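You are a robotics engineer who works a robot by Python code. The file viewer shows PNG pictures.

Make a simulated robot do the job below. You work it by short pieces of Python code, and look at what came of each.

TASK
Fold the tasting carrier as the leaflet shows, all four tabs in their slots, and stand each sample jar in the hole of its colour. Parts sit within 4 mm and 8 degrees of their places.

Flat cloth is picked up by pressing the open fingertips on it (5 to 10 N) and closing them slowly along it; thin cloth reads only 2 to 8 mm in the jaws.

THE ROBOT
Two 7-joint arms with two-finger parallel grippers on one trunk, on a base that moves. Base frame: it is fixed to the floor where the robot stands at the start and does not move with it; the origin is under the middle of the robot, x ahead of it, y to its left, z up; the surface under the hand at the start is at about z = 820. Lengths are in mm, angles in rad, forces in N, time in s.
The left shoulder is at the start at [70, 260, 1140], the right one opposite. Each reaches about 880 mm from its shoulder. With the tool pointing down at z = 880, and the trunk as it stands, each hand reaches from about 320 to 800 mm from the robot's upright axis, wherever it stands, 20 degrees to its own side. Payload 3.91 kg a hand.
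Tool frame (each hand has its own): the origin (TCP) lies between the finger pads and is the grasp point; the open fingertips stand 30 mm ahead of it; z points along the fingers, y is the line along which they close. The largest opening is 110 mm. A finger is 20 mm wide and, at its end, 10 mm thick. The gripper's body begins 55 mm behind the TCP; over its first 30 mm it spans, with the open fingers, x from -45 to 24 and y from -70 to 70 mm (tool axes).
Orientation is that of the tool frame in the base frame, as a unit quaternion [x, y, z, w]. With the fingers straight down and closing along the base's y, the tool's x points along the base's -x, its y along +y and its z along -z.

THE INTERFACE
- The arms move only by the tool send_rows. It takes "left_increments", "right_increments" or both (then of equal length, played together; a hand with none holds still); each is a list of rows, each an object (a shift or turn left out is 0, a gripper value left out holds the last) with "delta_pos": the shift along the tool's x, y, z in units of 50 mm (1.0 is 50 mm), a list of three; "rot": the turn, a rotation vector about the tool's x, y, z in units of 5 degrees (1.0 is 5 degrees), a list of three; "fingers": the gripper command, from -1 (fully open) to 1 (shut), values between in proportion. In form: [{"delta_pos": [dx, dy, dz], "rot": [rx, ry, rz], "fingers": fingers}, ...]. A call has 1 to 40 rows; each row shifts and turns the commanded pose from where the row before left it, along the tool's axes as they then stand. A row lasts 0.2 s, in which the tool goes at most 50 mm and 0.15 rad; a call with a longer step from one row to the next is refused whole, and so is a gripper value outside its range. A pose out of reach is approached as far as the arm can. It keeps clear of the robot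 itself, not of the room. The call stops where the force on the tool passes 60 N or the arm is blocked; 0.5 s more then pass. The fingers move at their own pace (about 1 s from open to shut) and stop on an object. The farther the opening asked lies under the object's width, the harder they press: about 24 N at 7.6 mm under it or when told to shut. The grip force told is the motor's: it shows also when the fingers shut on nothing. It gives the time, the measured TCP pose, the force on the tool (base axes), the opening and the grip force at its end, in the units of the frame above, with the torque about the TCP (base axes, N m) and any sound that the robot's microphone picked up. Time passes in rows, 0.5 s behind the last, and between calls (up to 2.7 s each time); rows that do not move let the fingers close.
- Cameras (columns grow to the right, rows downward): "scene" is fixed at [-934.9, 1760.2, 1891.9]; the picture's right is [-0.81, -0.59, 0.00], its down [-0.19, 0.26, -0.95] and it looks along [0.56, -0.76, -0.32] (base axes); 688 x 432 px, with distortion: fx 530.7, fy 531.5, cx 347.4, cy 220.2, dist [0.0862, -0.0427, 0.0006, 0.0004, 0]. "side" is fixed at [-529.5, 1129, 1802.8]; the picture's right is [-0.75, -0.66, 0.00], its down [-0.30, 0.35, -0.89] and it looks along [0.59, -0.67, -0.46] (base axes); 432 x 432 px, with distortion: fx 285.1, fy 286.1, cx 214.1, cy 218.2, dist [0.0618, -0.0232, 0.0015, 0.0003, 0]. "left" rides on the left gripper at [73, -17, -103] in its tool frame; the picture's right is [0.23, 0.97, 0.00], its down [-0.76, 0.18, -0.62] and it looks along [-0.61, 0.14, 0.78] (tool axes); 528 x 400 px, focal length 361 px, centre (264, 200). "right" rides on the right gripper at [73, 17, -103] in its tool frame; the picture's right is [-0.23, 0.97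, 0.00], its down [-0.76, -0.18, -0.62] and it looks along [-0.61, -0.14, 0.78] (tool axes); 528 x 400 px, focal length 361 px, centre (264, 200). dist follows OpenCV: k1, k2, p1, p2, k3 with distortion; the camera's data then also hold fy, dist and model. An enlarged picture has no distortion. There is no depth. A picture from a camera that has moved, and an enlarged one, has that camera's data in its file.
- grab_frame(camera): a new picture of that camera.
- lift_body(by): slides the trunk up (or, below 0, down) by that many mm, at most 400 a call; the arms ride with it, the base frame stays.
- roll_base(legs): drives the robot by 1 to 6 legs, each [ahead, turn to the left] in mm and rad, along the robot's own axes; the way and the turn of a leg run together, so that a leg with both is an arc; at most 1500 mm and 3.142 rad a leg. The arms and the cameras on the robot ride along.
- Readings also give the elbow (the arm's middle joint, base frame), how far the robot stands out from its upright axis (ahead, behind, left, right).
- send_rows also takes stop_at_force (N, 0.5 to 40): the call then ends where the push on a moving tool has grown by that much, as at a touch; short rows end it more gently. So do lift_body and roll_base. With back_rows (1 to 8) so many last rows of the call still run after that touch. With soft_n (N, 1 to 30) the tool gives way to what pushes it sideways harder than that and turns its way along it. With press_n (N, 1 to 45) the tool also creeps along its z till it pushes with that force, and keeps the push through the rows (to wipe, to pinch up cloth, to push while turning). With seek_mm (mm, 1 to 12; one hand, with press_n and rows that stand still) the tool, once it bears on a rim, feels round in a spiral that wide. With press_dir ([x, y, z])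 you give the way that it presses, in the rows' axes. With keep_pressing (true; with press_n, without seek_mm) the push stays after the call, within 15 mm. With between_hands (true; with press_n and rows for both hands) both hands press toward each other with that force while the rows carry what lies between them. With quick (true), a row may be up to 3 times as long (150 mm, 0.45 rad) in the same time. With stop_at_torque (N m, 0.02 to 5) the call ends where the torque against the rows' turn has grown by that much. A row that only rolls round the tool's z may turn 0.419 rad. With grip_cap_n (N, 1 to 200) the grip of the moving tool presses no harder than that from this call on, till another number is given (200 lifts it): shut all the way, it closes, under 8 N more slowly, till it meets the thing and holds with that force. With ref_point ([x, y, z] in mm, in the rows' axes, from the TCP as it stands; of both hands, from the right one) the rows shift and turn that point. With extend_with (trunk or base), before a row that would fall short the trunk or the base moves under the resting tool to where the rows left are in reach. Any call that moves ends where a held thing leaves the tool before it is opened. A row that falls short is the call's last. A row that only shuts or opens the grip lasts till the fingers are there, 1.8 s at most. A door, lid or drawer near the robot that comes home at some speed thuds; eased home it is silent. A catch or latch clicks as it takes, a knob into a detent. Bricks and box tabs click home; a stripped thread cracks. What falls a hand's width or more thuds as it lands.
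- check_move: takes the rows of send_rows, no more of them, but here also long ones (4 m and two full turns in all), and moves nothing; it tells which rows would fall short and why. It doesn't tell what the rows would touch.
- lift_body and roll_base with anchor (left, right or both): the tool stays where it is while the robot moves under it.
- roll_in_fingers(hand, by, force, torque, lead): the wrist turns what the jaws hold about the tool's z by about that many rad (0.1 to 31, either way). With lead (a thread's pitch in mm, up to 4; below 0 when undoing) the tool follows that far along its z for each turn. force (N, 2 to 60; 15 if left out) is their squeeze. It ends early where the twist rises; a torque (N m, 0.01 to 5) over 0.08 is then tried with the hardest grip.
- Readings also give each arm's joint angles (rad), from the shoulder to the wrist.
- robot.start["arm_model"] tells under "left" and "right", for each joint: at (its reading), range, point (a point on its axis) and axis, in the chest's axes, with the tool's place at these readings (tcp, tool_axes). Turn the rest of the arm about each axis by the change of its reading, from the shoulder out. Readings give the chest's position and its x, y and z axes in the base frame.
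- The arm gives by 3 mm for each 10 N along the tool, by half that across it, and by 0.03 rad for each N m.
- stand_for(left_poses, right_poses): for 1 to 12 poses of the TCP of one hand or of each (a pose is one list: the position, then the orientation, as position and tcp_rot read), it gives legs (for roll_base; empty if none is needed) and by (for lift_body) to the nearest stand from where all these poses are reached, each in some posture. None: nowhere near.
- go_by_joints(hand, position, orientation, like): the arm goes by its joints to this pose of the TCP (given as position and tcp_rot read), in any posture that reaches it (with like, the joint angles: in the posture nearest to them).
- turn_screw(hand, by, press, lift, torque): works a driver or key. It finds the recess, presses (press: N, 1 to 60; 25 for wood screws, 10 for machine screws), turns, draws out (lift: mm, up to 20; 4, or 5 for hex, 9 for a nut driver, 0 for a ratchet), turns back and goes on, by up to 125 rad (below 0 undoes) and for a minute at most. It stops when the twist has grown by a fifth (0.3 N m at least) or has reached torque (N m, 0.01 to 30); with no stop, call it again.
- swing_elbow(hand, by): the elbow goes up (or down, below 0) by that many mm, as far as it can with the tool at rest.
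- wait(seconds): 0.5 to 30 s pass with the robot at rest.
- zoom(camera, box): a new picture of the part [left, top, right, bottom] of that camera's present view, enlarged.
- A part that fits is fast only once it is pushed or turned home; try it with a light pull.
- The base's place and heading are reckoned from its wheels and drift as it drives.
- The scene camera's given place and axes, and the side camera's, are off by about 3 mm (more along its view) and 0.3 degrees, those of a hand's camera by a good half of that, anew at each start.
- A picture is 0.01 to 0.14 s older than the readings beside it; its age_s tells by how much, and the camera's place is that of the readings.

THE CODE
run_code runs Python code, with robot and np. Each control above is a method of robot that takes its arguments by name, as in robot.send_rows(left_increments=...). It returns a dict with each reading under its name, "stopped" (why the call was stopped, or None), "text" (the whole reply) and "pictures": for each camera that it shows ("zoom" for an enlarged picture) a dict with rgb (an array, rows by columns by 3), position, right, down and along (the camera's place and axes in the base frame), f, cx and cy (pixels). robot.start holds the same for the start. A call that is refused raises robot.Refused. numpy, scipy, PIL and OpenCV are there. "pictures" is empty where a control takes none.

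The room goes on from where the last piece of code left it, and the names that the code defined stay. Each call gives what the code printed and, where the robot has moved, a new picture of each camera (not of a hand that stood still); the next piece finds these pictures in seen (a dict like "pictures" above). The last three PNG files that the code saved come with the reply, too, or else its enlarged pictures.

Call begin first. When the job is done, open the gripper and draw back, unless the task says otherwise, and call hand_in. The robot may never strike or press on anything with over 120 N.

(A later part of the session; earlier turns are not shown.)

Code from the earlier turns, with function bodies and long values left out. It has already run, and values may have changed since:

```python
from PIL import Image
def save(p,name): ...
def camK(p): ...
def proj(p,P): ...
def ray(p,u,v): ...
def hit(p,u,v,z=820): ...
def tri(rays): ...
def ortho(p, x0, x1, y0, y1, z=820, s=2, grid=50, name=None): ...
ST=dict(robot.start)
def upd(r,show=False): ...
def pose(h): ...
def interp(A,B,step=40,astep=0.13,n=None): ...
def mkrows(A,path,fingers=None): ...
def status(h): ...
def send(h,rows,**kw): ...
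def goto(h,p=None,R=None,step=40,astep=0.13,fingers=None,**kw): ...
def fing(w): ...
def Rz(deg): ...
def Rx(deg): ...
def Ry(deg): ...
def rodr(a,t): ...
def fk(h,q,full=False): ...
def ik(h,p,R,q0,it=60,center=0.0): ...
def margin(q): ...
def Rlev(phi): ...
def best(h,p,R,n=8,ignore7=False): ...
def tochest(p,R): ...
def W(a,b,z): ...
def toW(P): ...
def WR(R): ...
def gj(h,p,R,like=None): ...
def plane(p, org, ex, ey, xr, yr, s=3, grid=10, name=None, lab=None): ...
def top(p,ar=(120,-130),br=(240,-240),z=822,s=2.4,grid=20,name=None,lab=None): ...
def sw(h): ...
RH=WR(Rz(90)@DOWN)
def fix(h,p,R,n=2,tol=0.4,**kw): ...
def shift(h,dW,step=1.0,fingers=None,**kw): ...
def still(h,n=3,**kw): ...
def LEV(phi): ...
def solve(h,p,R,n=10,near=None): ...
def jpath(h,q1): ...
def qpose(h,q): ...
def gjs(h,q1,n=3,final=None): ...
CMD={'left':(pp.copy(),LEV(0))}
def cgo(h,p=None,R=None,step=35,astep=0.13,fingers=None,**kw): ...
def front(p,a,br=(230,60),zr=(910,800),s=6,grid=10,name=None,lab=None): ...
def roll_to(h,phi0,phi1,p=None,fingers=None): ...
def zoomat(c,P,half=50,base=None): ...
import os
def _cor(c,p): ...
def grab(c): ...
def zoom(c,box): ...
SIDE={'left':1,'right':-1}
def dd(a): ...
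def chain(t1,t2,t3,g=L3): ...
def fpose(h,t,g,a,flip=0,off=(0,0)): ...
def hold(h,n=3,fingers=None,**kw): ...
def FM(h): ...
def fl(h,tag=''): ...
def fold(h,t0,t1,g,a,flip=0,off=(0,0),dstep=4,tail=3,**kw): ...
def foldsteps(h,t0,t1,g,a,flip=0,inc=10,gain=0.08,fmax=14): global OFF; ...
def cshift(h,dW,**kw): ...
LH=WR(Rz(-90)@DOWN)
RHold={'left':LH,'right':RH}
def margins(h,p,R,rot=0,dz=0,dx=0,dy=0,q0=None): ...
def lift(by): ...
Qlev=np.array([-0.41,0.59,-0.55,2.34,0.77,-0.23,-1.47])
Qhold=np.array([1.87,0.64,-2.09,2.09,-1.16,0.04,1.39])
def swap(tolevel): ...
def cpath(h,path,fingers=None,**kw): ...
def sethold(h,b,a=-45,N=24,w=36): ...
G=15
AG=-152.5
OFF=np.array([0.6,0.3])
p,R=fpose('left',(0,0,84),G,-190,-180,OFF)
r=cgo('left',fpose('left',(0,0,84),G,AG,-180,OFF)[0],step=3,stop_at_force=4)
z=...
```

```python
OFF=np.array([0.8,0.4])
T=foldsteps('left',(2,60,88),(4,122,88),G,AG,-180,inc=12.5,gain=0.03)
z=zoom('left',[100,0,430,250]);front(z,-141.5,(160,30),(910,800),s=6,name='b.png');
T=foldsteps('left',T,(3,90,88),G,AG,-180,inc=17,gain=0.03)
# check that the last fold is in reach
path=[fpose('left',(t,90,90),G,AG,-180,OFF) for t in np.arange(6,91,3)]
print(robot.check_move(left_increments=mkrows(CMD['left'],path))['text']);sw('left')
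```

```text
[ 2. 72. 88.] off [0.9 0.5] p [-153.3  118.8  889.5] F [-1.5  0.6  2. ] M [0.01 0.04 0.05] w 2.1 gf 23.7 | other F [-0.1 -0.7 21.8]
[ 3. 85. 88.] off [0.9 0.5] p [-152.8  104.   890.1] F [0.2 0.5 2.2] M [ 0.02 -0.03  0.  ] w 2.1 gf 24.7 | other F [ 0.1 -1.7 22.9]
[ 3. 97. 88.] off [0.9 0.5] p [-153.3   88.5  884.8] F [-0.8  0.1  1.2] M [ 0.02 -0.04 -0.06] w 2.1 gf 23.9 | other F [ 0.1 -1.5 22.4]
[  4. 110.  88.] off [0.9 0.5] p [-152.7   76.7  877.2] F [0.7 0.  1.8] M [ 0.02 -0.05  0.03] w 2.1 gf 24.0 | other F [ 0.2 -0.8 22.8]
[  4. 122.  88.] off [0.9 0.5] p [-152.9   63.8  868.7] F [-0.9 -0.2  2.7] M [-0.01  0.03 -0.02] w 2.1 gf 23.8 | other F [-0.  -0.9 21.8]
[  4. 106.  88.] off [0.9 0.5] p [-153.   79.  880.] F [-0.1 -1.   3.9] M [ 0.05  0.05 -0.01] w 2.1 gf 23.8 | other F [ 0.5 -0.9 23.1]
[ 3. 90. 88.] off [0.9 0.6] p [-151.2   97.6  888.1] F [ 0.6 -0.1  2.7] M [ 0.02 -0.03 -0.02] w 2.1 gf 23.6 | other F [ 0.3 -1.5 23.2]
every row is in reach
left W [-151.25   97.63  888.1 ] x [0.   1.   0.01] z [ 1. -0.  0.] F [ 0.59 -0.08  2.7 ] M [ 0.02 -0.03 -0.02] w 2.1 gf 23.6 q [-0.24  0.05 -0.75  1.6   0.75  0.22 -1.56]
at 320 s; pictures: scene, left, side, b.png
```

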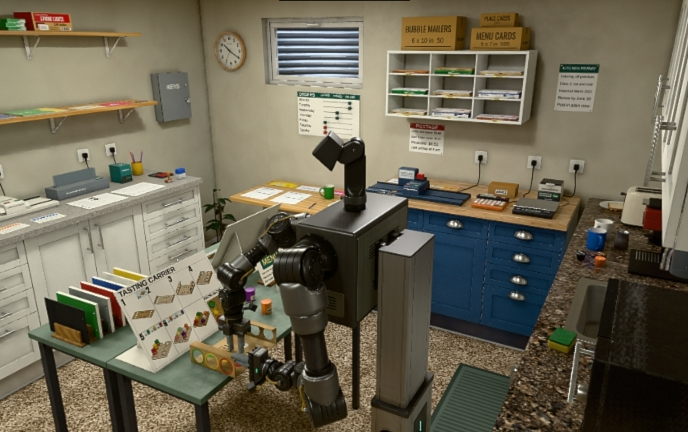

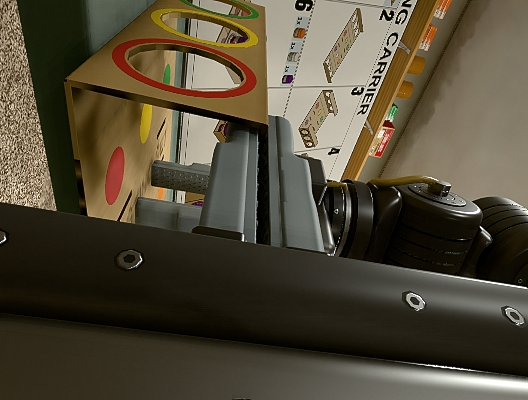

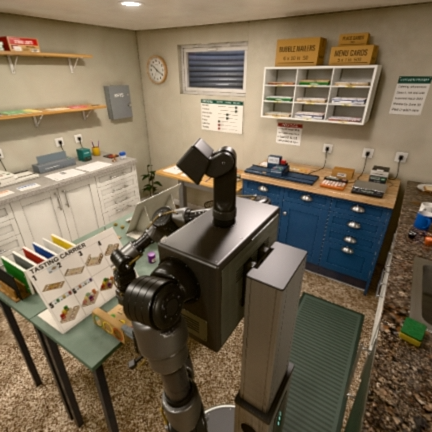

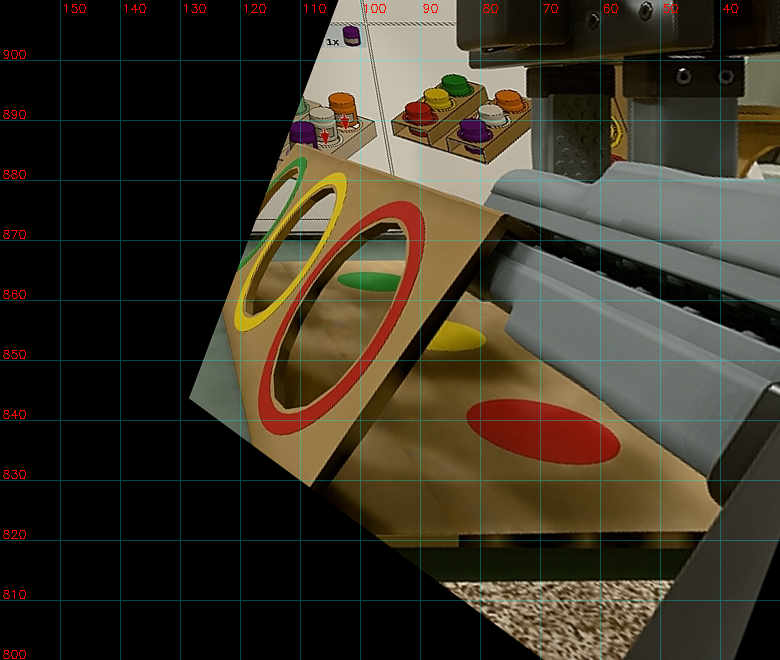

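```python
T=foldsteps('left',(3,90,88),(80,90,90),G,AG,-180,inc=11,gain=0.03);sw('left')
z=zoom('left',[100,0,430,250]);front(z,-141.5,(110,-20),(880,800),s=7,name='b.png');
save(zoom('right',[120,110,450,260]),'a.png')
```

```text
[14. 90. 88.] off [0.9 0.6] p [-153.9   85.1  887.4] F [-0.   1.2 -0.7] M [-0.06 -0.    0.06] w 2.1 gf 24.2 | other F [-0.  -0.9 22.5]
[25. 90. 89.] off [0.9 0.6] p [-153.5   72.7  886.5] F [ 0.2  2.  -2.8] M [-0.03  0.13 -0.02] w 2.1 gf 23.6 | other F [ 0.1 -1.6 23.3]
[36. 90. 89.] off [0.9 0.6] p [-152.    61.   882.4] F [ 0.9  1.8 -3.4] M [-0.04  0.12 -0.01] w 2.1 gf 23.8 | other F [-0.4 -1.5 23.5]
[47. 90. 89.] off [0.9 0.5] p [-152.7   49.8  876.3] F [-0.5  2.1 -1.9] M [-0.03  0.09 -0.04] w 2.1 gf 24.0 | other F [-0.1 -0.9 23.4]
[58. 90. 89.] off [1.  0.5] p [-152.    41.2  867.3] F [-0.2  1.4 -0.4] M [-0.04  0.01  0.2 ] w 2.1 gf 24.3 | other F [-1.1 -0.7 23.6]
[69. 90. 90.] off [1.  0.5] p [-153.8   32.6  857.8] F [-0.4  1.9 -0.9] M [-0.05  0.16  0.06] w 2.1 gf 24.2 | other F [-1.1 -1.5 22.2]
[80. 90. 90.] off [1.  0.5] p [-152.1   24.8  848.4] F [-0.7  2.   0.3] M [-0.02  0.15  0.06] w 2.1 gf 23.8 | other F [ 0.1 -1.8 23.9]
left W [-152.14   24.78  848.4 ] x [-0.    0.18  0.98] z [1. 0. 0.] F [-0.73  2.02  0.3 ] M [-0.02  0.15  0.06] w 2.1 gf 23.8 q [-0.08 -0.08 -1.    1.21  1.04  0.27 -2.73]
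at 332 s; pictures: scene, left, side, b.png, a.png
```

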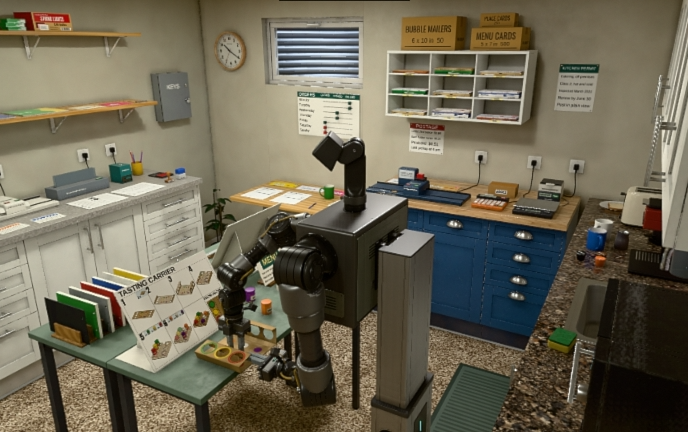

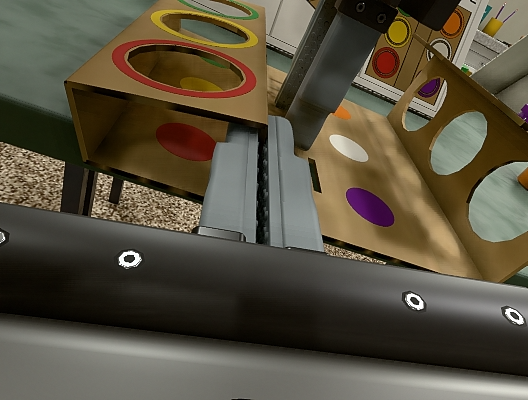

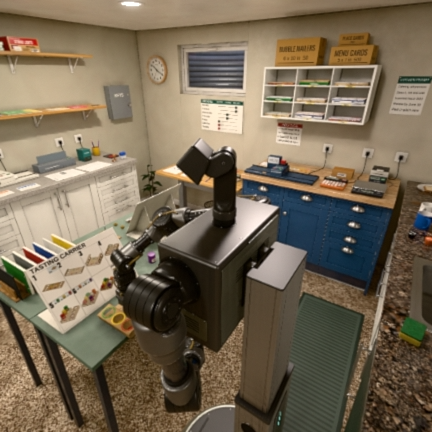

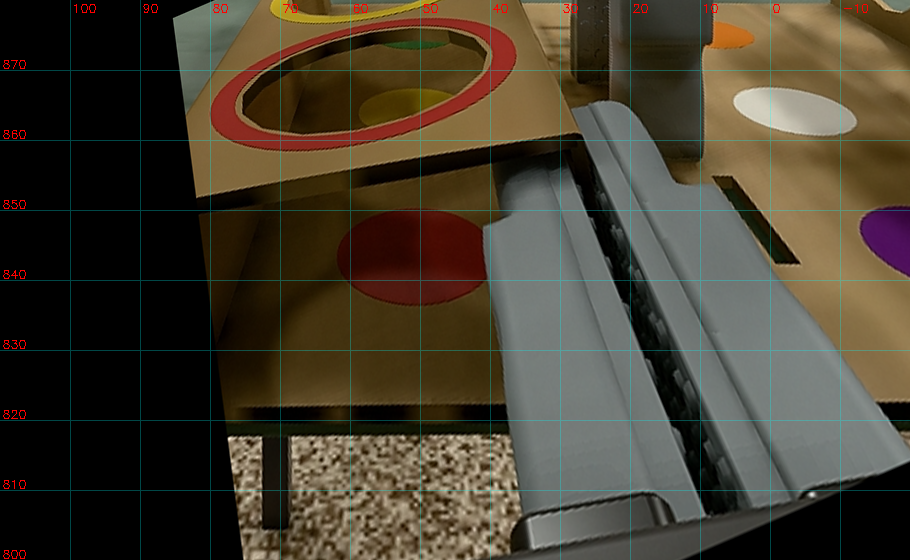

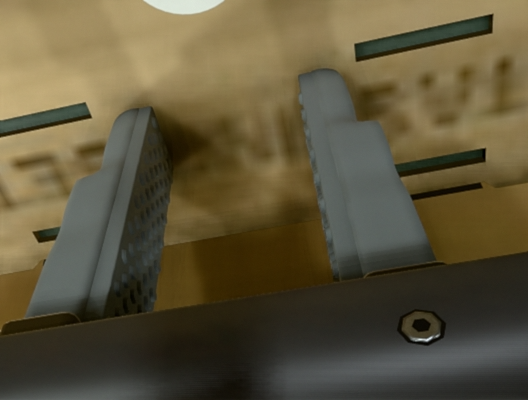

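```python
OFF=np.array([0.0,0.5])
r=fold('left',T,(84.5,90,90),G,AG,-180,off=OFF,dstep=1);T=np.array([84.5,90,90]);fl('left')
z=zoom('right',[350,130,460,210]);save(z,'a.png')
top(z,(-70,-125),(45,-5),z=822.5,s=12,grid=5,name='b.png')
z=zoom('left',[100,0,430,250]);front(z,-141.5,(110,-20),(880,800),s=7,name='c.png');
```

```text
p [-152.8   22.1  843. ] F [ 0.5  1.2 -0.1] M [-0.05 -0.    0.07] w 2.1 gf 23.9 | other F [ 0.3 -0.5 23.8]
at 333 s; pictures: scene, left, side, a.png, b.png, c.png
```

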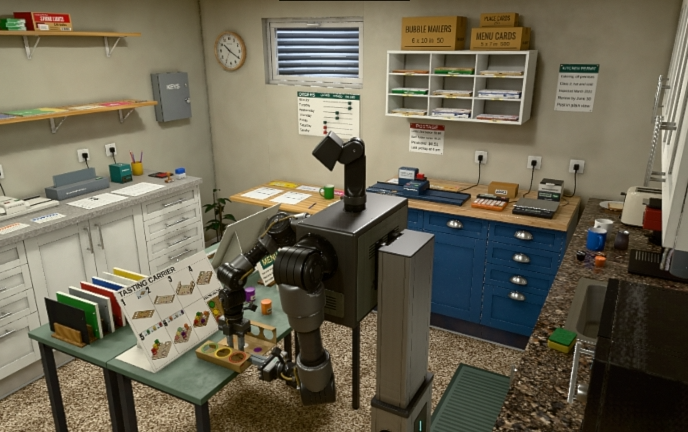

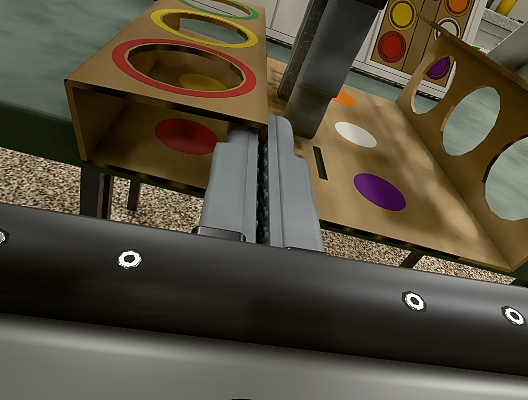

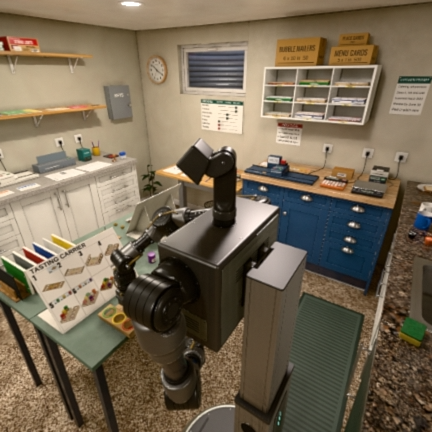

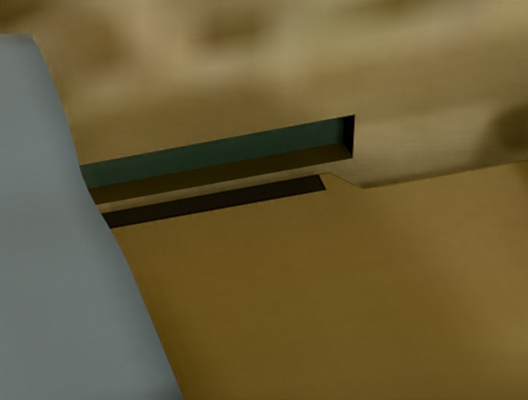

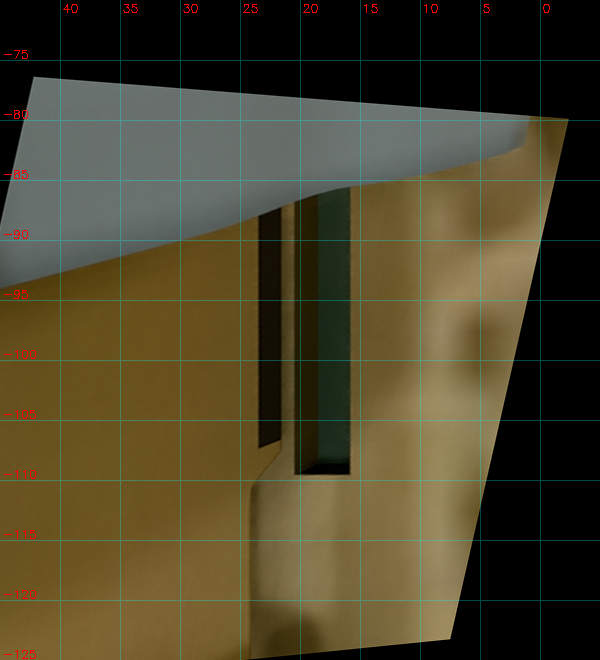

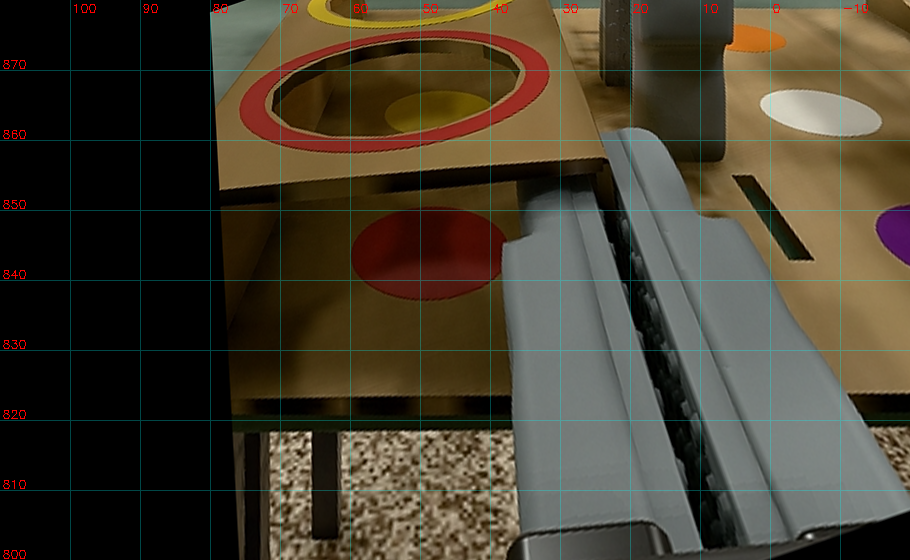

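```python
OFF=np.array([-2.5,0.5])
r=fold('left',T,(86,90,90),G,AG,-180,off=OFF,dstep=0.5);T=np.array([86,90,90]);fl('left')
z=zoom('right',[350,130,460,210]);top(z,(-70,-125),(45,-5),z=822.5,s=12,grid=5,name='b.png');
```

```text
p [-152.6   20.4  841.3] F [0.4 1.4 0. ] M [-0.1   0.01  0.09] w 2.1 gf 23.3 | other F [-0.7 -1.6 23.2]
at 335 s; pictures: scene, side, b.png
```

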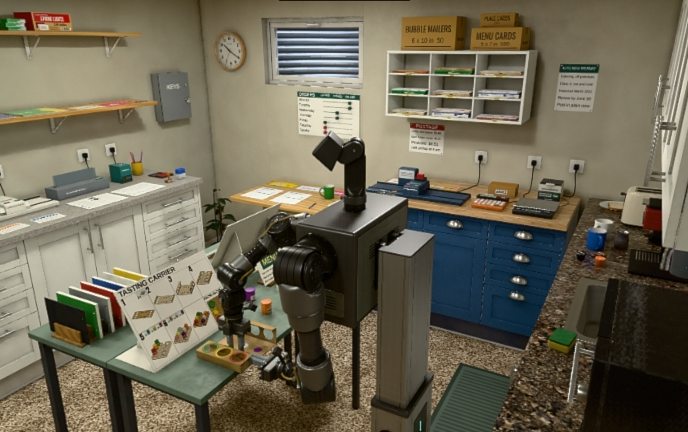

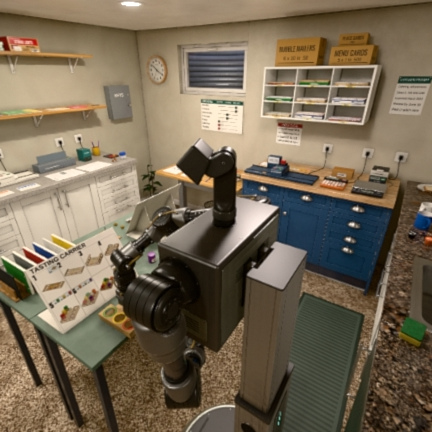

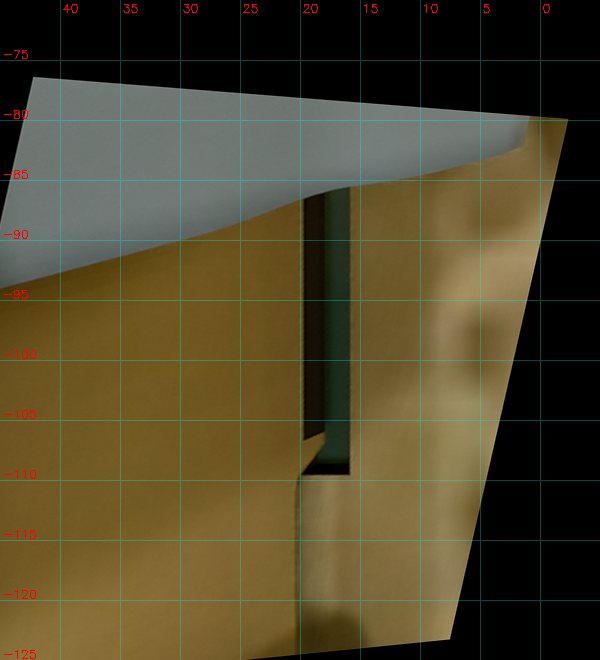

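```python
OFF=np.array([-3.0,0.5])
r=fold('left',T,(86.5,90,90),G,AG,-180,off=OFF,dstep=0.5);T=np.array([86.5,90,90]);fl('left')
for k in range(6):
    T1=T+np.array([0.8,0,0]);r=fold('left',T,T1,G,AG,-180,off=OFF,dstep=0.4);T=T1;fl('left',T)
    if FM('left')[0][2]>5:break
z=zoom('right',[350,130,460,210]);top(z,(-70,-125),(45,-5),z=822.5,s=12,grid=5,name='b.png');
save(zoom('right',[120,110,450,260]),'a.png')
```

```text
p [-153.5   19.3  841.4] F [-0.2  1.5 -0.3] M [-0.01 -0.08  0.08] w 2.1 gf 23.9 | other F [-0.2 -1.  23.6]
[87.3 90.  90. ] p [-153.2   20.3  839.2] F [ 0.3  0.9 -0.8] M [-0.    0.14  0.03] w 2.1 gf 24.0 | other F [-0.7 -1.8 23.2]
  > heard: click, click
[88.1 90.  90. ] p [-152.9   18.4  838.9] F [ 0.2  2.4 -0.8] M [-0.03 -0.11  0.1 ] w 2.1 gf 23.8 | other F [-0.3 -1.  22.4]
[88.9 90.  90. ] p [-152.9   17.6  837.4] F [0.5 0.4 2.2] M [-0.    0.07  0.1 ] w 2.1 gf 23.6 | other F [-0.6 -0.3 23.1]
[89.7 90.  90. ] p [-153.    17.4  836.9] F [0.1 2.6 5.3] M [-0.11  0.26  0.06] w 2.1 gf 24.0 | other F [-0.5 -1.7 23.3]
at 340 s; pictures: scene, left, side, b.png, a.png
```

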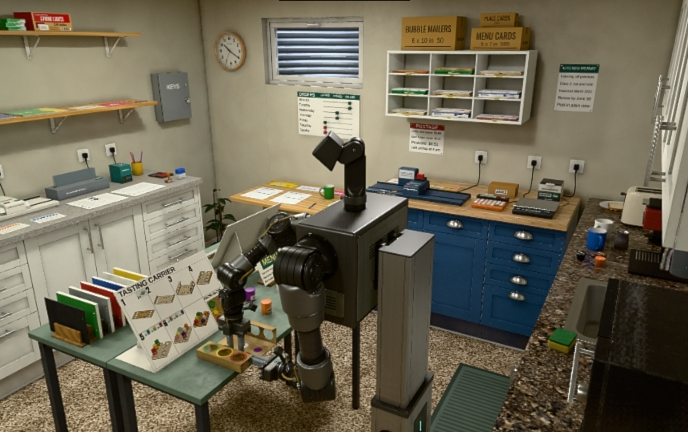

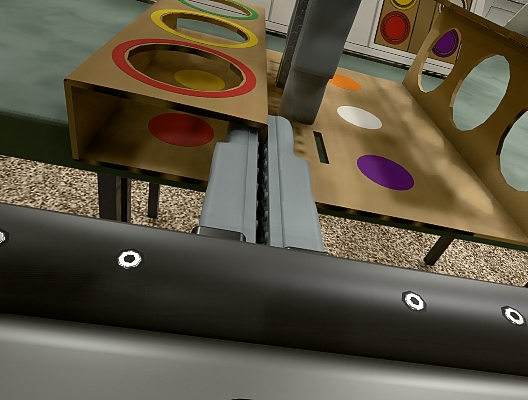

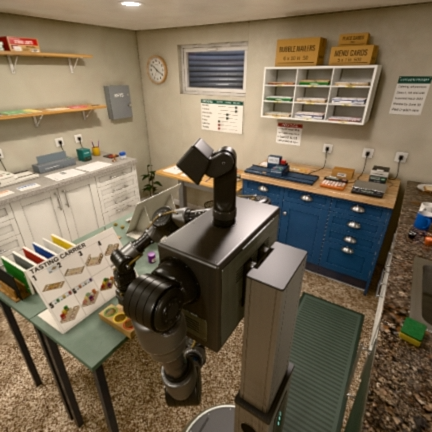

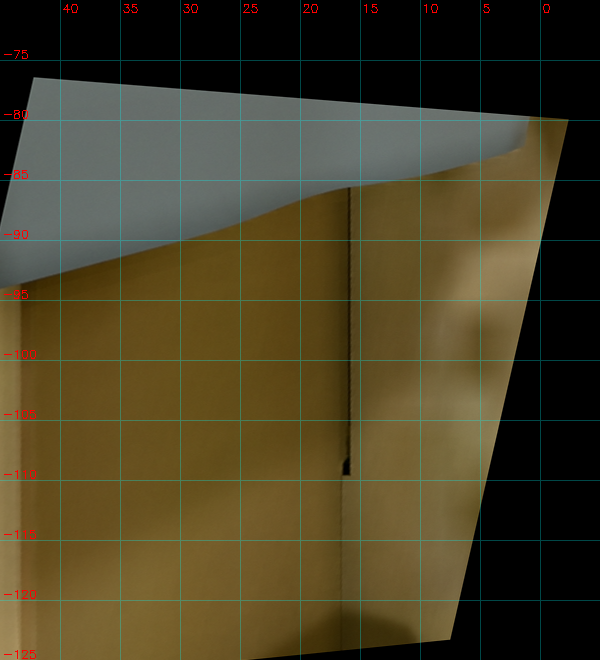

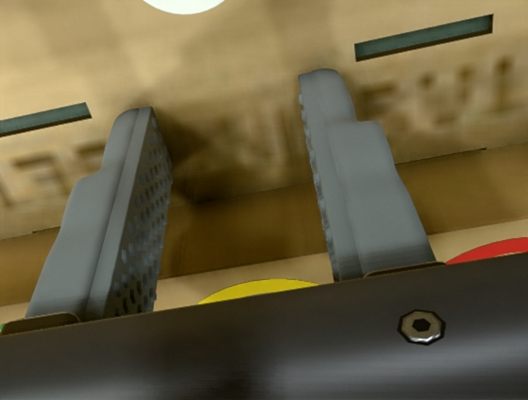

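```python
r=fold('left',T,(88.7,90,90),G,AG,-180,off=OFF,dstep=0.5);fl('left')
r=hold('left',4,fing(13));print([l for l in r['text'].split('\n') if 'heard' in l]);fl('left')
cshift('left',[-40,0,0],step=5);cgo('left',W(-192,45,836),LEV(80),fingers=fing(100));hold('left',4);sw('left')
z=zoom('left',[100,0,430,250]);front(z,-141.5,(110,-20),(880,800),s=7,name='c.png');
save(zoom('right',[120,110,450,260]),'a.png')
```

```text
p [-153.    17.4  836.9] F [-0.8  1.3  3. ] M [ 0.11 -0.36  0.07] w 2.1 gf 24.2 | other F [ 1.2 -0.6 23. ]
[]
 p [-152.7   18.6  836. ] F [-0.4  0.1  0.3] M [0.02 0.04 0.  ] w 13.0 gf 0.1 | other F [-0.3 -1.3 22.3]
left W [-191.72   46.85  833.9 ] x [-0.    0.17  0.98] z [ 1.   -0.01  0.  ] F [ 0.26 -0.34  0.2 ] M [ 0.01 -0.01  0.01] w 100.1 gf 0.1 q [-0.15 -0.02 -1.02  1.24  1.08  0.32 -2.71]
at 346 s; pictures: scene, left, side, c.png, a.png
```

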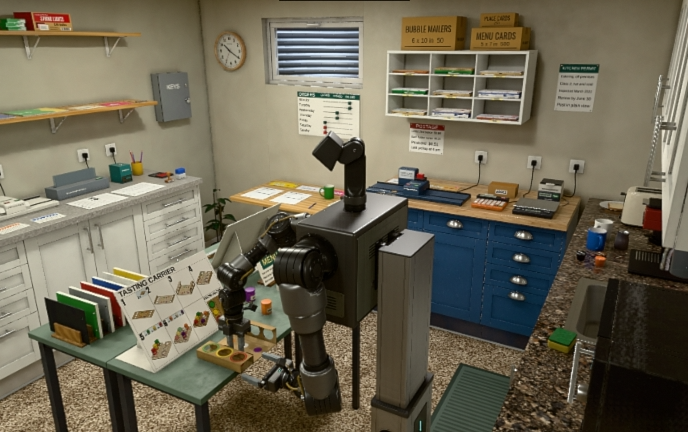

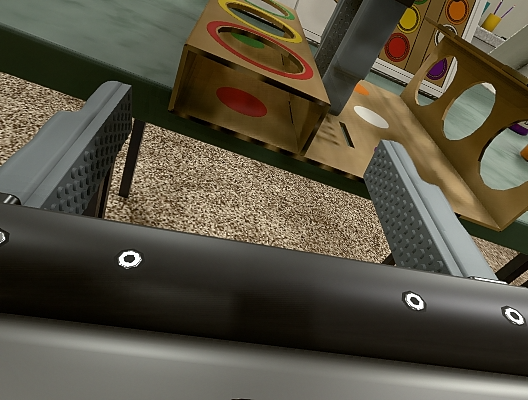

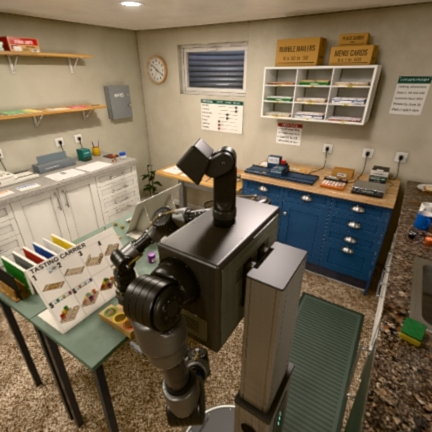

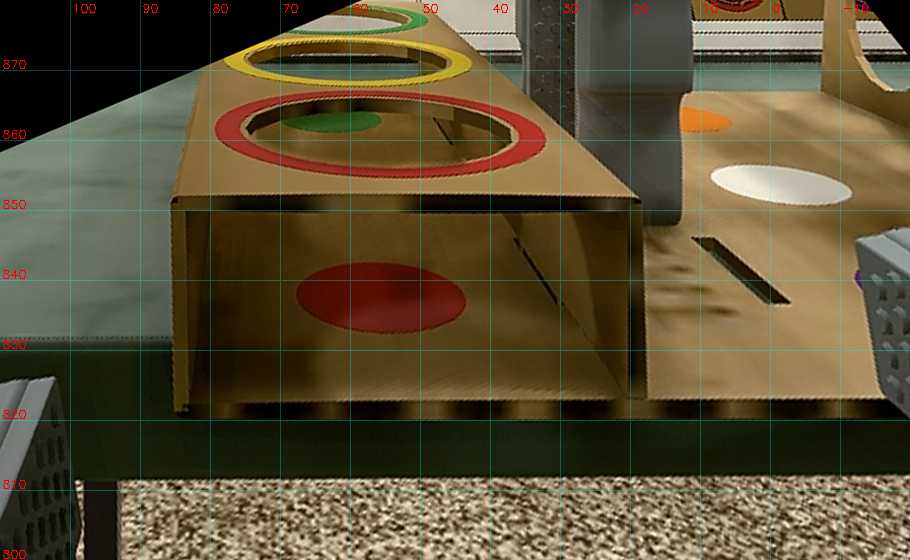

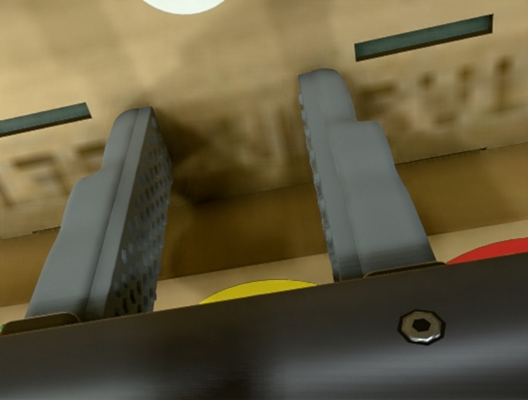

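```python
cgo('left',W(-200,260,900),LEV(60),fingers=fing(70));roll_to('left',60,0);cgo('left',W(-170,300,1050));sw('left')
cshift('right',[0,0,22],step=5)
CMD['right']=(pose('right')[0],RH)
cgo('right',W(-50,-6,985));cgo('right',W(-120,-260,1070));sw('right')
print(swap('right'))
```

```text
left W [-169.54  301.6  1049.7 ] x [0.01 1.   0.  ] z [ 1.   -0.01  0.  ] F [ 0.1  -0.01  0.  ] M [-0.02 -0.01 -0.02] w 70.3 gf 0.1 q [-0.34  0.69 -0.68  2.32  0.87 -0.23 -1.43]
right W [-121.31 -258.53 1069.9 ] x [ 0. -1. -0.] z [-0.  0. -1.] F [0.41 0.04 0.1 ] M [-0.01 -0.01  0.01] w 36.0 gf 0.0 q [ 1.83  0.66 -2.04  2.1  -1.21  0.03  1.41]
right W [-168.59 -300.1  1051.1 ] x [ 0.01 -1.   -0.  ] z [1.   0.01 0.  ] F [-0.06  0.31  0.1 ] M [-0.02 -0.02  0.  ] w 36.0 gf 0.0 q [-0.42  0.6  -0.54  2.34  0.75 -0.22 -1.46]
left W [-119.42  260.01 1071.5 ] x [-0.  1. -0.] z [-0. -0. -1.] F [-0.16  0.32  0.6 ] M [ 0.02 -0.    0.  ] w 70.3 gf 0.2 q [ 1.85  0.65 -2.06  2.08 -1.18  0.04  1.39]
True
at 374 s; pictures: scene, right, left, side
```

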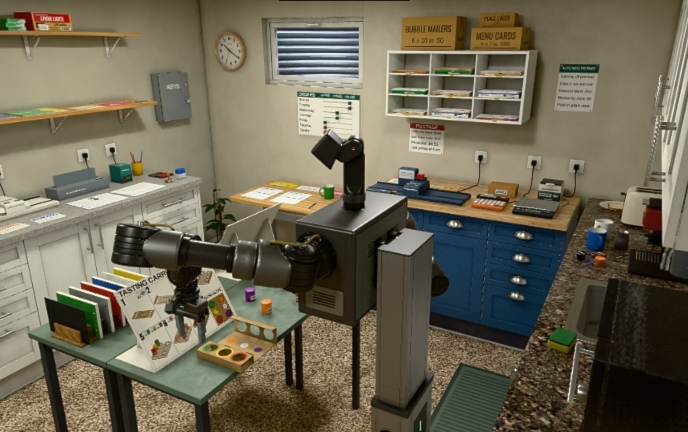

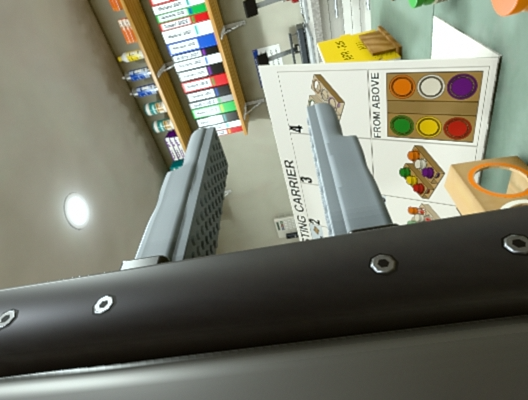

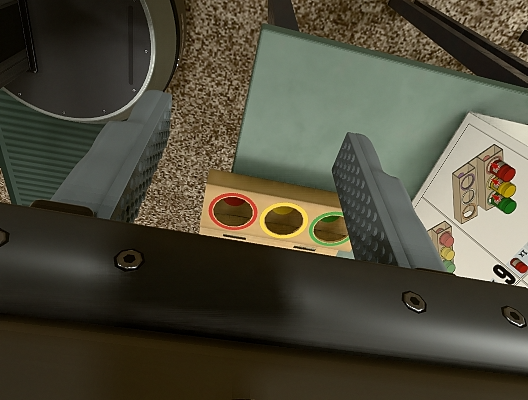

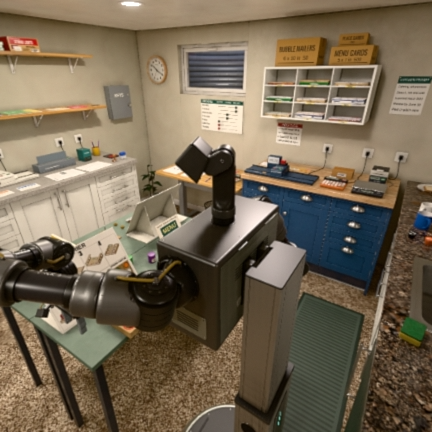

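```python
h='left'
cgo(h,W(-45,1,975),LH,fingers=fing(30));cgo(h,W(-45,1,892),step=15);sw(h)
r=cgo(h,W(-45,1,860),step=2.5,stop_at_force=3)
if not r['stopped']:
    r=cshift(h,[0,0,-12],step=0.8,stop_at_force=3);CMD[h]=(CMD[h][0],RHold[h])
    r=hold(h,9,press_n=24,keep_pressing=True)
sw(h)
top(grab('left'),(80,-170),(100,-100),z=822.5,s=3,grid=10,lab=20,name='a.png');
cgo('right',W(-195,-200,950),fingers=fing(60));cgo('right',W(-195,-102,887),step=25);hold('right',3);sw('right')
z=zoom('right',[100,0,430,250]);front(z,-141.5,(-60,-150),(910,800),s=7,grid=5,lab=10,name='b.png');
```

```text
left W [-45.67   0.4  893.5 ] x [-0.  1.  0.] z [ 0.  0. -1.] F [0.48 0.54 0.1 ] M [ 0.01 -0.02  0.02] w 29.8 gf 0.0 q [ 1.43 -0.14 -2.14  1.13 -1.01  0.09  1.34]
STOPPED: stopped in row 13 (left hand): the force on the tool changed by as much as was asked; the commanded pose now lies on the row's line, as far along as the tool got
left W [-46.1   -0.55 853.1 ] x [-0.  1.  0.] z [ 0.  0. -1.] F [-2.17  1.1  22.7 ] M [ 0.06  0.18 -0.03] w 30.2 gf 0.9 q [ 1.33 -0.18 -2.19  0.98 -0.97  0.1   1.26]
right W [-195.41 -101.72  888.  ] x [ 0.01 -1.   -0.  ] z [1.   0.01 0.01] F [-0.37  0.25 -0.2 ] M [ 0.03  0.05 -0.01] w 60.3 gf 0.0 q [-0.34  0.06 -0.76  1.65  0.76  0.29 -1.56]
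at 390 s; pictures: scene, right, left, side, a.png, b.png
```

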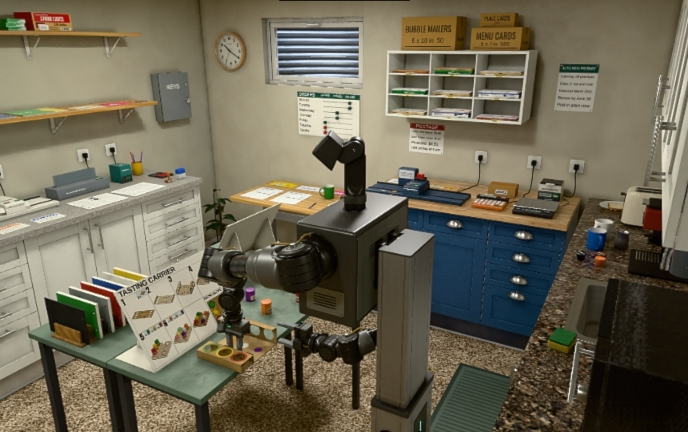

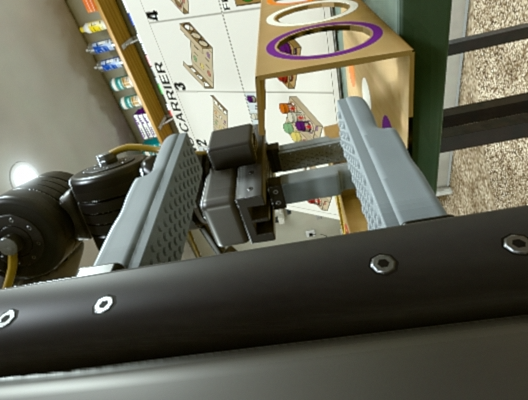

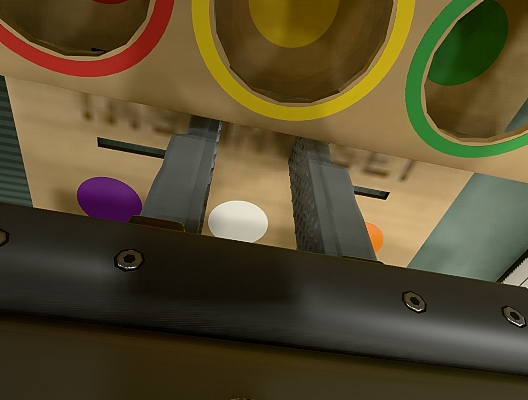

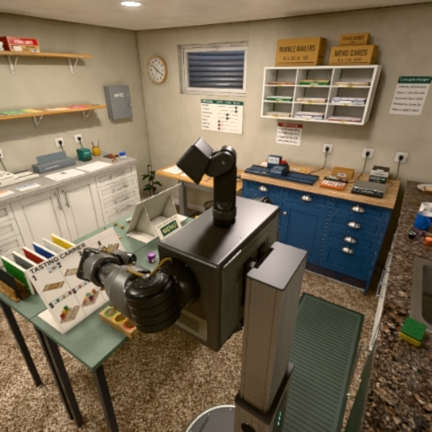

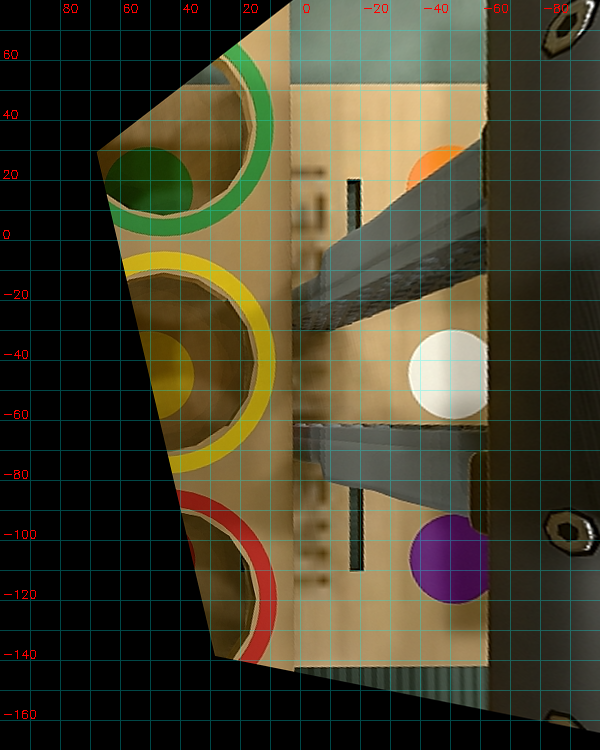

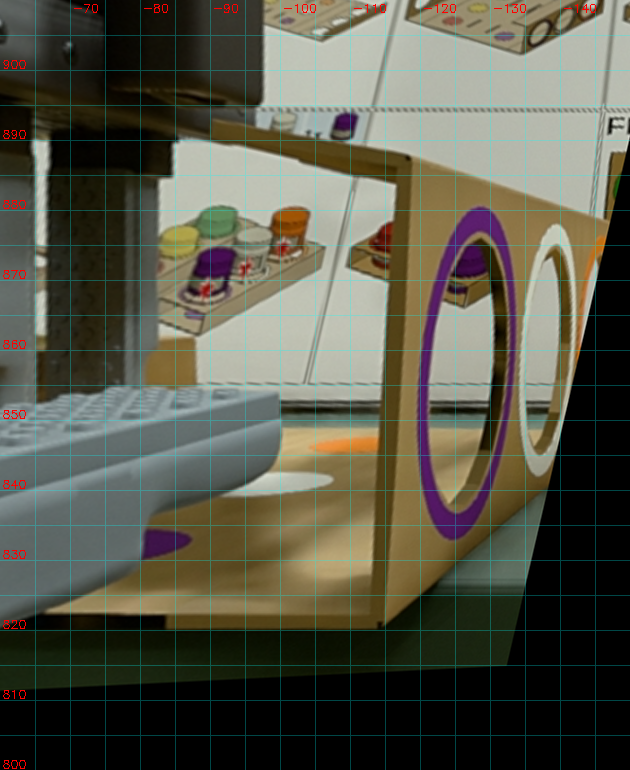

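```python
CMD['right']=(CMD['right'][0],pose('right')[1])
G=15;AG=-152.5;OFF=np.array([0.0,0.3]);T=np.array([0,86.8,83])
p,R=fpose('right',T,G,-190,-180,OFF);cgo('right',p,R,fingers=fing(16));hold('right',4);sw('right')
r=cgo('right',fpose('right',T,G,AG,-180,OFF)[0],step=3,stop_at_force=4);fl('right')
if not r['stopped']:
    hold('right',2,fing(8));hold('right',4,1);fl('right','shut')
    path=[fpose('right',(t,90,90),G,AG,-180,np.array([-2,0.3])) for t in np.arange(3,92,3)]
    c=robot.check_move(right_increments=mkrows(CMD['right'],path))['text'];print(c)
    if 'every row' in c:
        T=foldsteps('right',T,(80,90,90),G,AG,-180,inc=11,gain=0.03);sw('right')
z=zoom('right',[100,0,430,250]);front(z,-141.5,(20,-110),(880,800),s=7,name='b.png');
save(zoom('left',[60,110,420,260]),'a.png')
```

```text
right W [-190.44 -103.01  889.7 ] x [-0.01 -0.98 -0.18] z [ 1.   -0.01 -0.  ] F [ 0.36 -0.35  0.7 ] M [0.02 0.02 0.03] w 15.6 gf 0.0 q [-0.35  0.04 -0.72  1.66  0.73  0.28 -1.41]
 p [-151.8 -102.5  889.1] F [-0.2  1.4 -0.3] M [-0.02 -0.01 -0.02] w 15.6 gf 0.0 | other F [-2.5  1.9 23.4]
shut p [-152.7 -103.   891.2] F [0.9 0.4 2.8] M [-0.04 -0.04 -0.03] w 1.8 gf 24.3 | other F [-1.9  1.1 23.3]
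every row is in reach
[10. 87. 84.] off [-0.   0.3] p [-152.8  -90.4  890.4] F [-1.9 -0.8 -3.6] M [ 0.05  0.03 -0.02] w 1.8 gf 23.7 | other F [-1.8  1.7 23.3]
[20. 88. 85.] off [0.  0.3] p [-153.4  -78.5  891.8] F [-1.2 -0.9 -5.5] M [ 0.14 -0.02 -0.26] w 1.8 gf 24.0 | other F [-2.4  3.  23.6]
[30. 88. 86.] off [0.  0.1] p [-152.4  -65.2  888. ] F [ 2.2 -2.1  0.3] M [ 0.08 -0.11 -0.25] w 1.8 gf 24.2 | other F [-2.5  1.  23.4]
[40. 88. 86.] off [0.  0.1] p [-153.1  -54.7  882.6] F [ 0.2 -3.6 -1.7] M [ 0.06 -0.1  -0.26] w 1.8 gf 24.3 | other F [-1.7  3.  23.3]
[50. 89. 87.] off [0.1 0.1] p [-152.7  -45.6  875.3] F [ 0.9 -4.2  0.4] M [ 0.09 -0.09 -0.1 ] w 1.8 gf 23.8 | other F [-2.7  2.8 23. ]
[60. 89. 88.] off [0.2 0.1] p [-153.4  -36.9  869.8] F [-0.6 -4.8 -1.1] M [ 0.15 -0.13 -0.05] w 1.8 gf 23.6 | other F [-3.5  2.9 23.2]
[70. 90. 89.] off [0.3 0. ] p [-153.3  -28.1  859. ] F [-0.7 -4.1  0. ] M [ 0.12 -0.28 -0.12] w 1.8 gf 23.8 | other F [-1.6  2.5 22.2]
[80. 90. 90.] off [0.4 0. ] p [-153.   -23.6  847. ] F [ 1.6 -4.   0.6] M [ 0.09 -0.24 -0.09] w 1.8 gf 24.2 | other F [-2.2  1.5 24.1]
right W [-153.01  -23.55  847.  ] x [-0.01 -0.18  0.98] z [ 1.   -0.    0.01] F [ 1.58 -3.95  0.6 ] M [ 0.09 -0.24 -0.09] w 1.8 gf 24.2 q [-0.09 -0.1  -0.98  1.18  1.04  0.3  -2.73]
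at 411 s; pictures: scene, right, side, b.png, a.png
```

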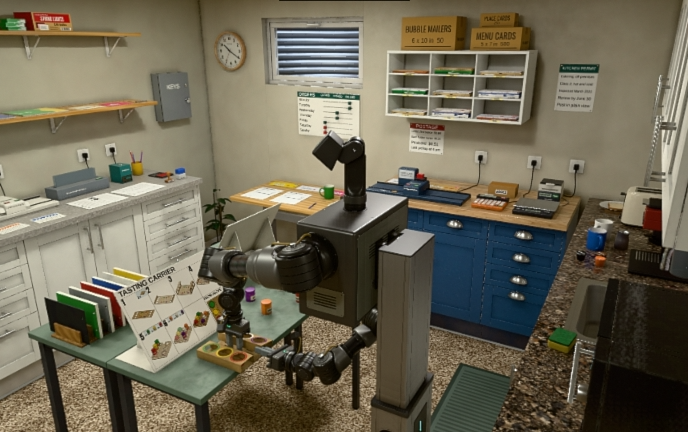

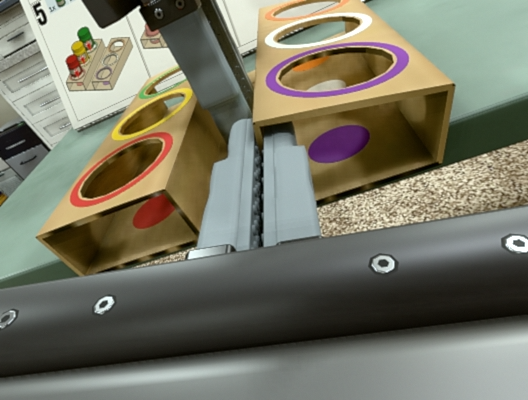

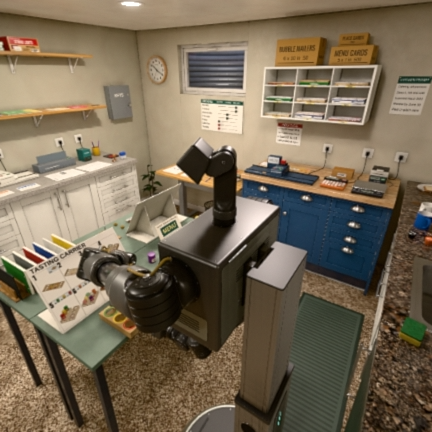

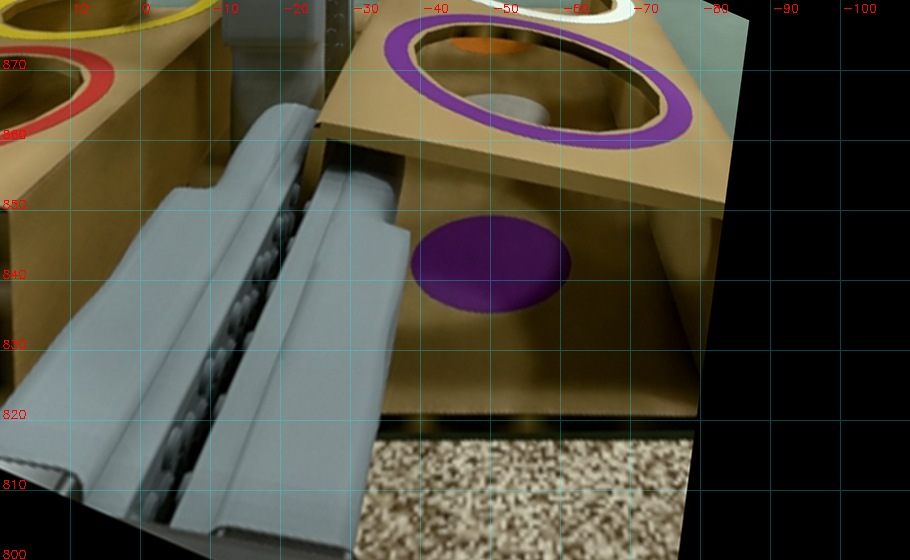

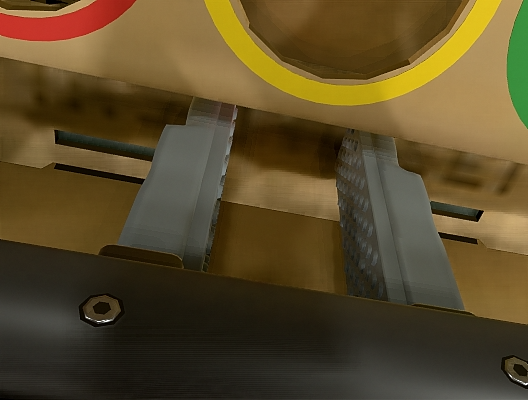

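```python
OFF=np.array([-0.5,0.0])
r=fold('right',T,(87.3,90,90),G,AG,-180,off=OFF,dstep=1);T=np.array([87.3,90,90]);fl('right')
def tabsR():
    z=zoom('left',[80,120,180,190]);top(z,(-75,-125),(0,-45),z=822.5,s=12,grid=5,name='t.png');i1=np.array(Image.open('t.png'))
    z=zoom('left',[330,165,430,235]);top(z,(35,-15),(0,-45),z=822.5,s=12,grid=5,name='t.png');i2=np.array(Image.open('t.png'))
    Image.fromarray(np.hstack([i1,i2])).save('a.png');os.remove('t.png')
tabsR()
z=zoom('right',[100,0,430,250]);front(z,-141.5,(20,-110),(880,800),s=7,name='b.png');
```

```text
p [-152.8  -19.4  840.3] F [-0.6 -4.4 -0.6] M [ 0.08 -0.1   0.06] w 1.8 gf 23.7 | other F [-1.6  2.3 23.8]
at 413 s; pictures: scene, right, side, a.png, b.png
```

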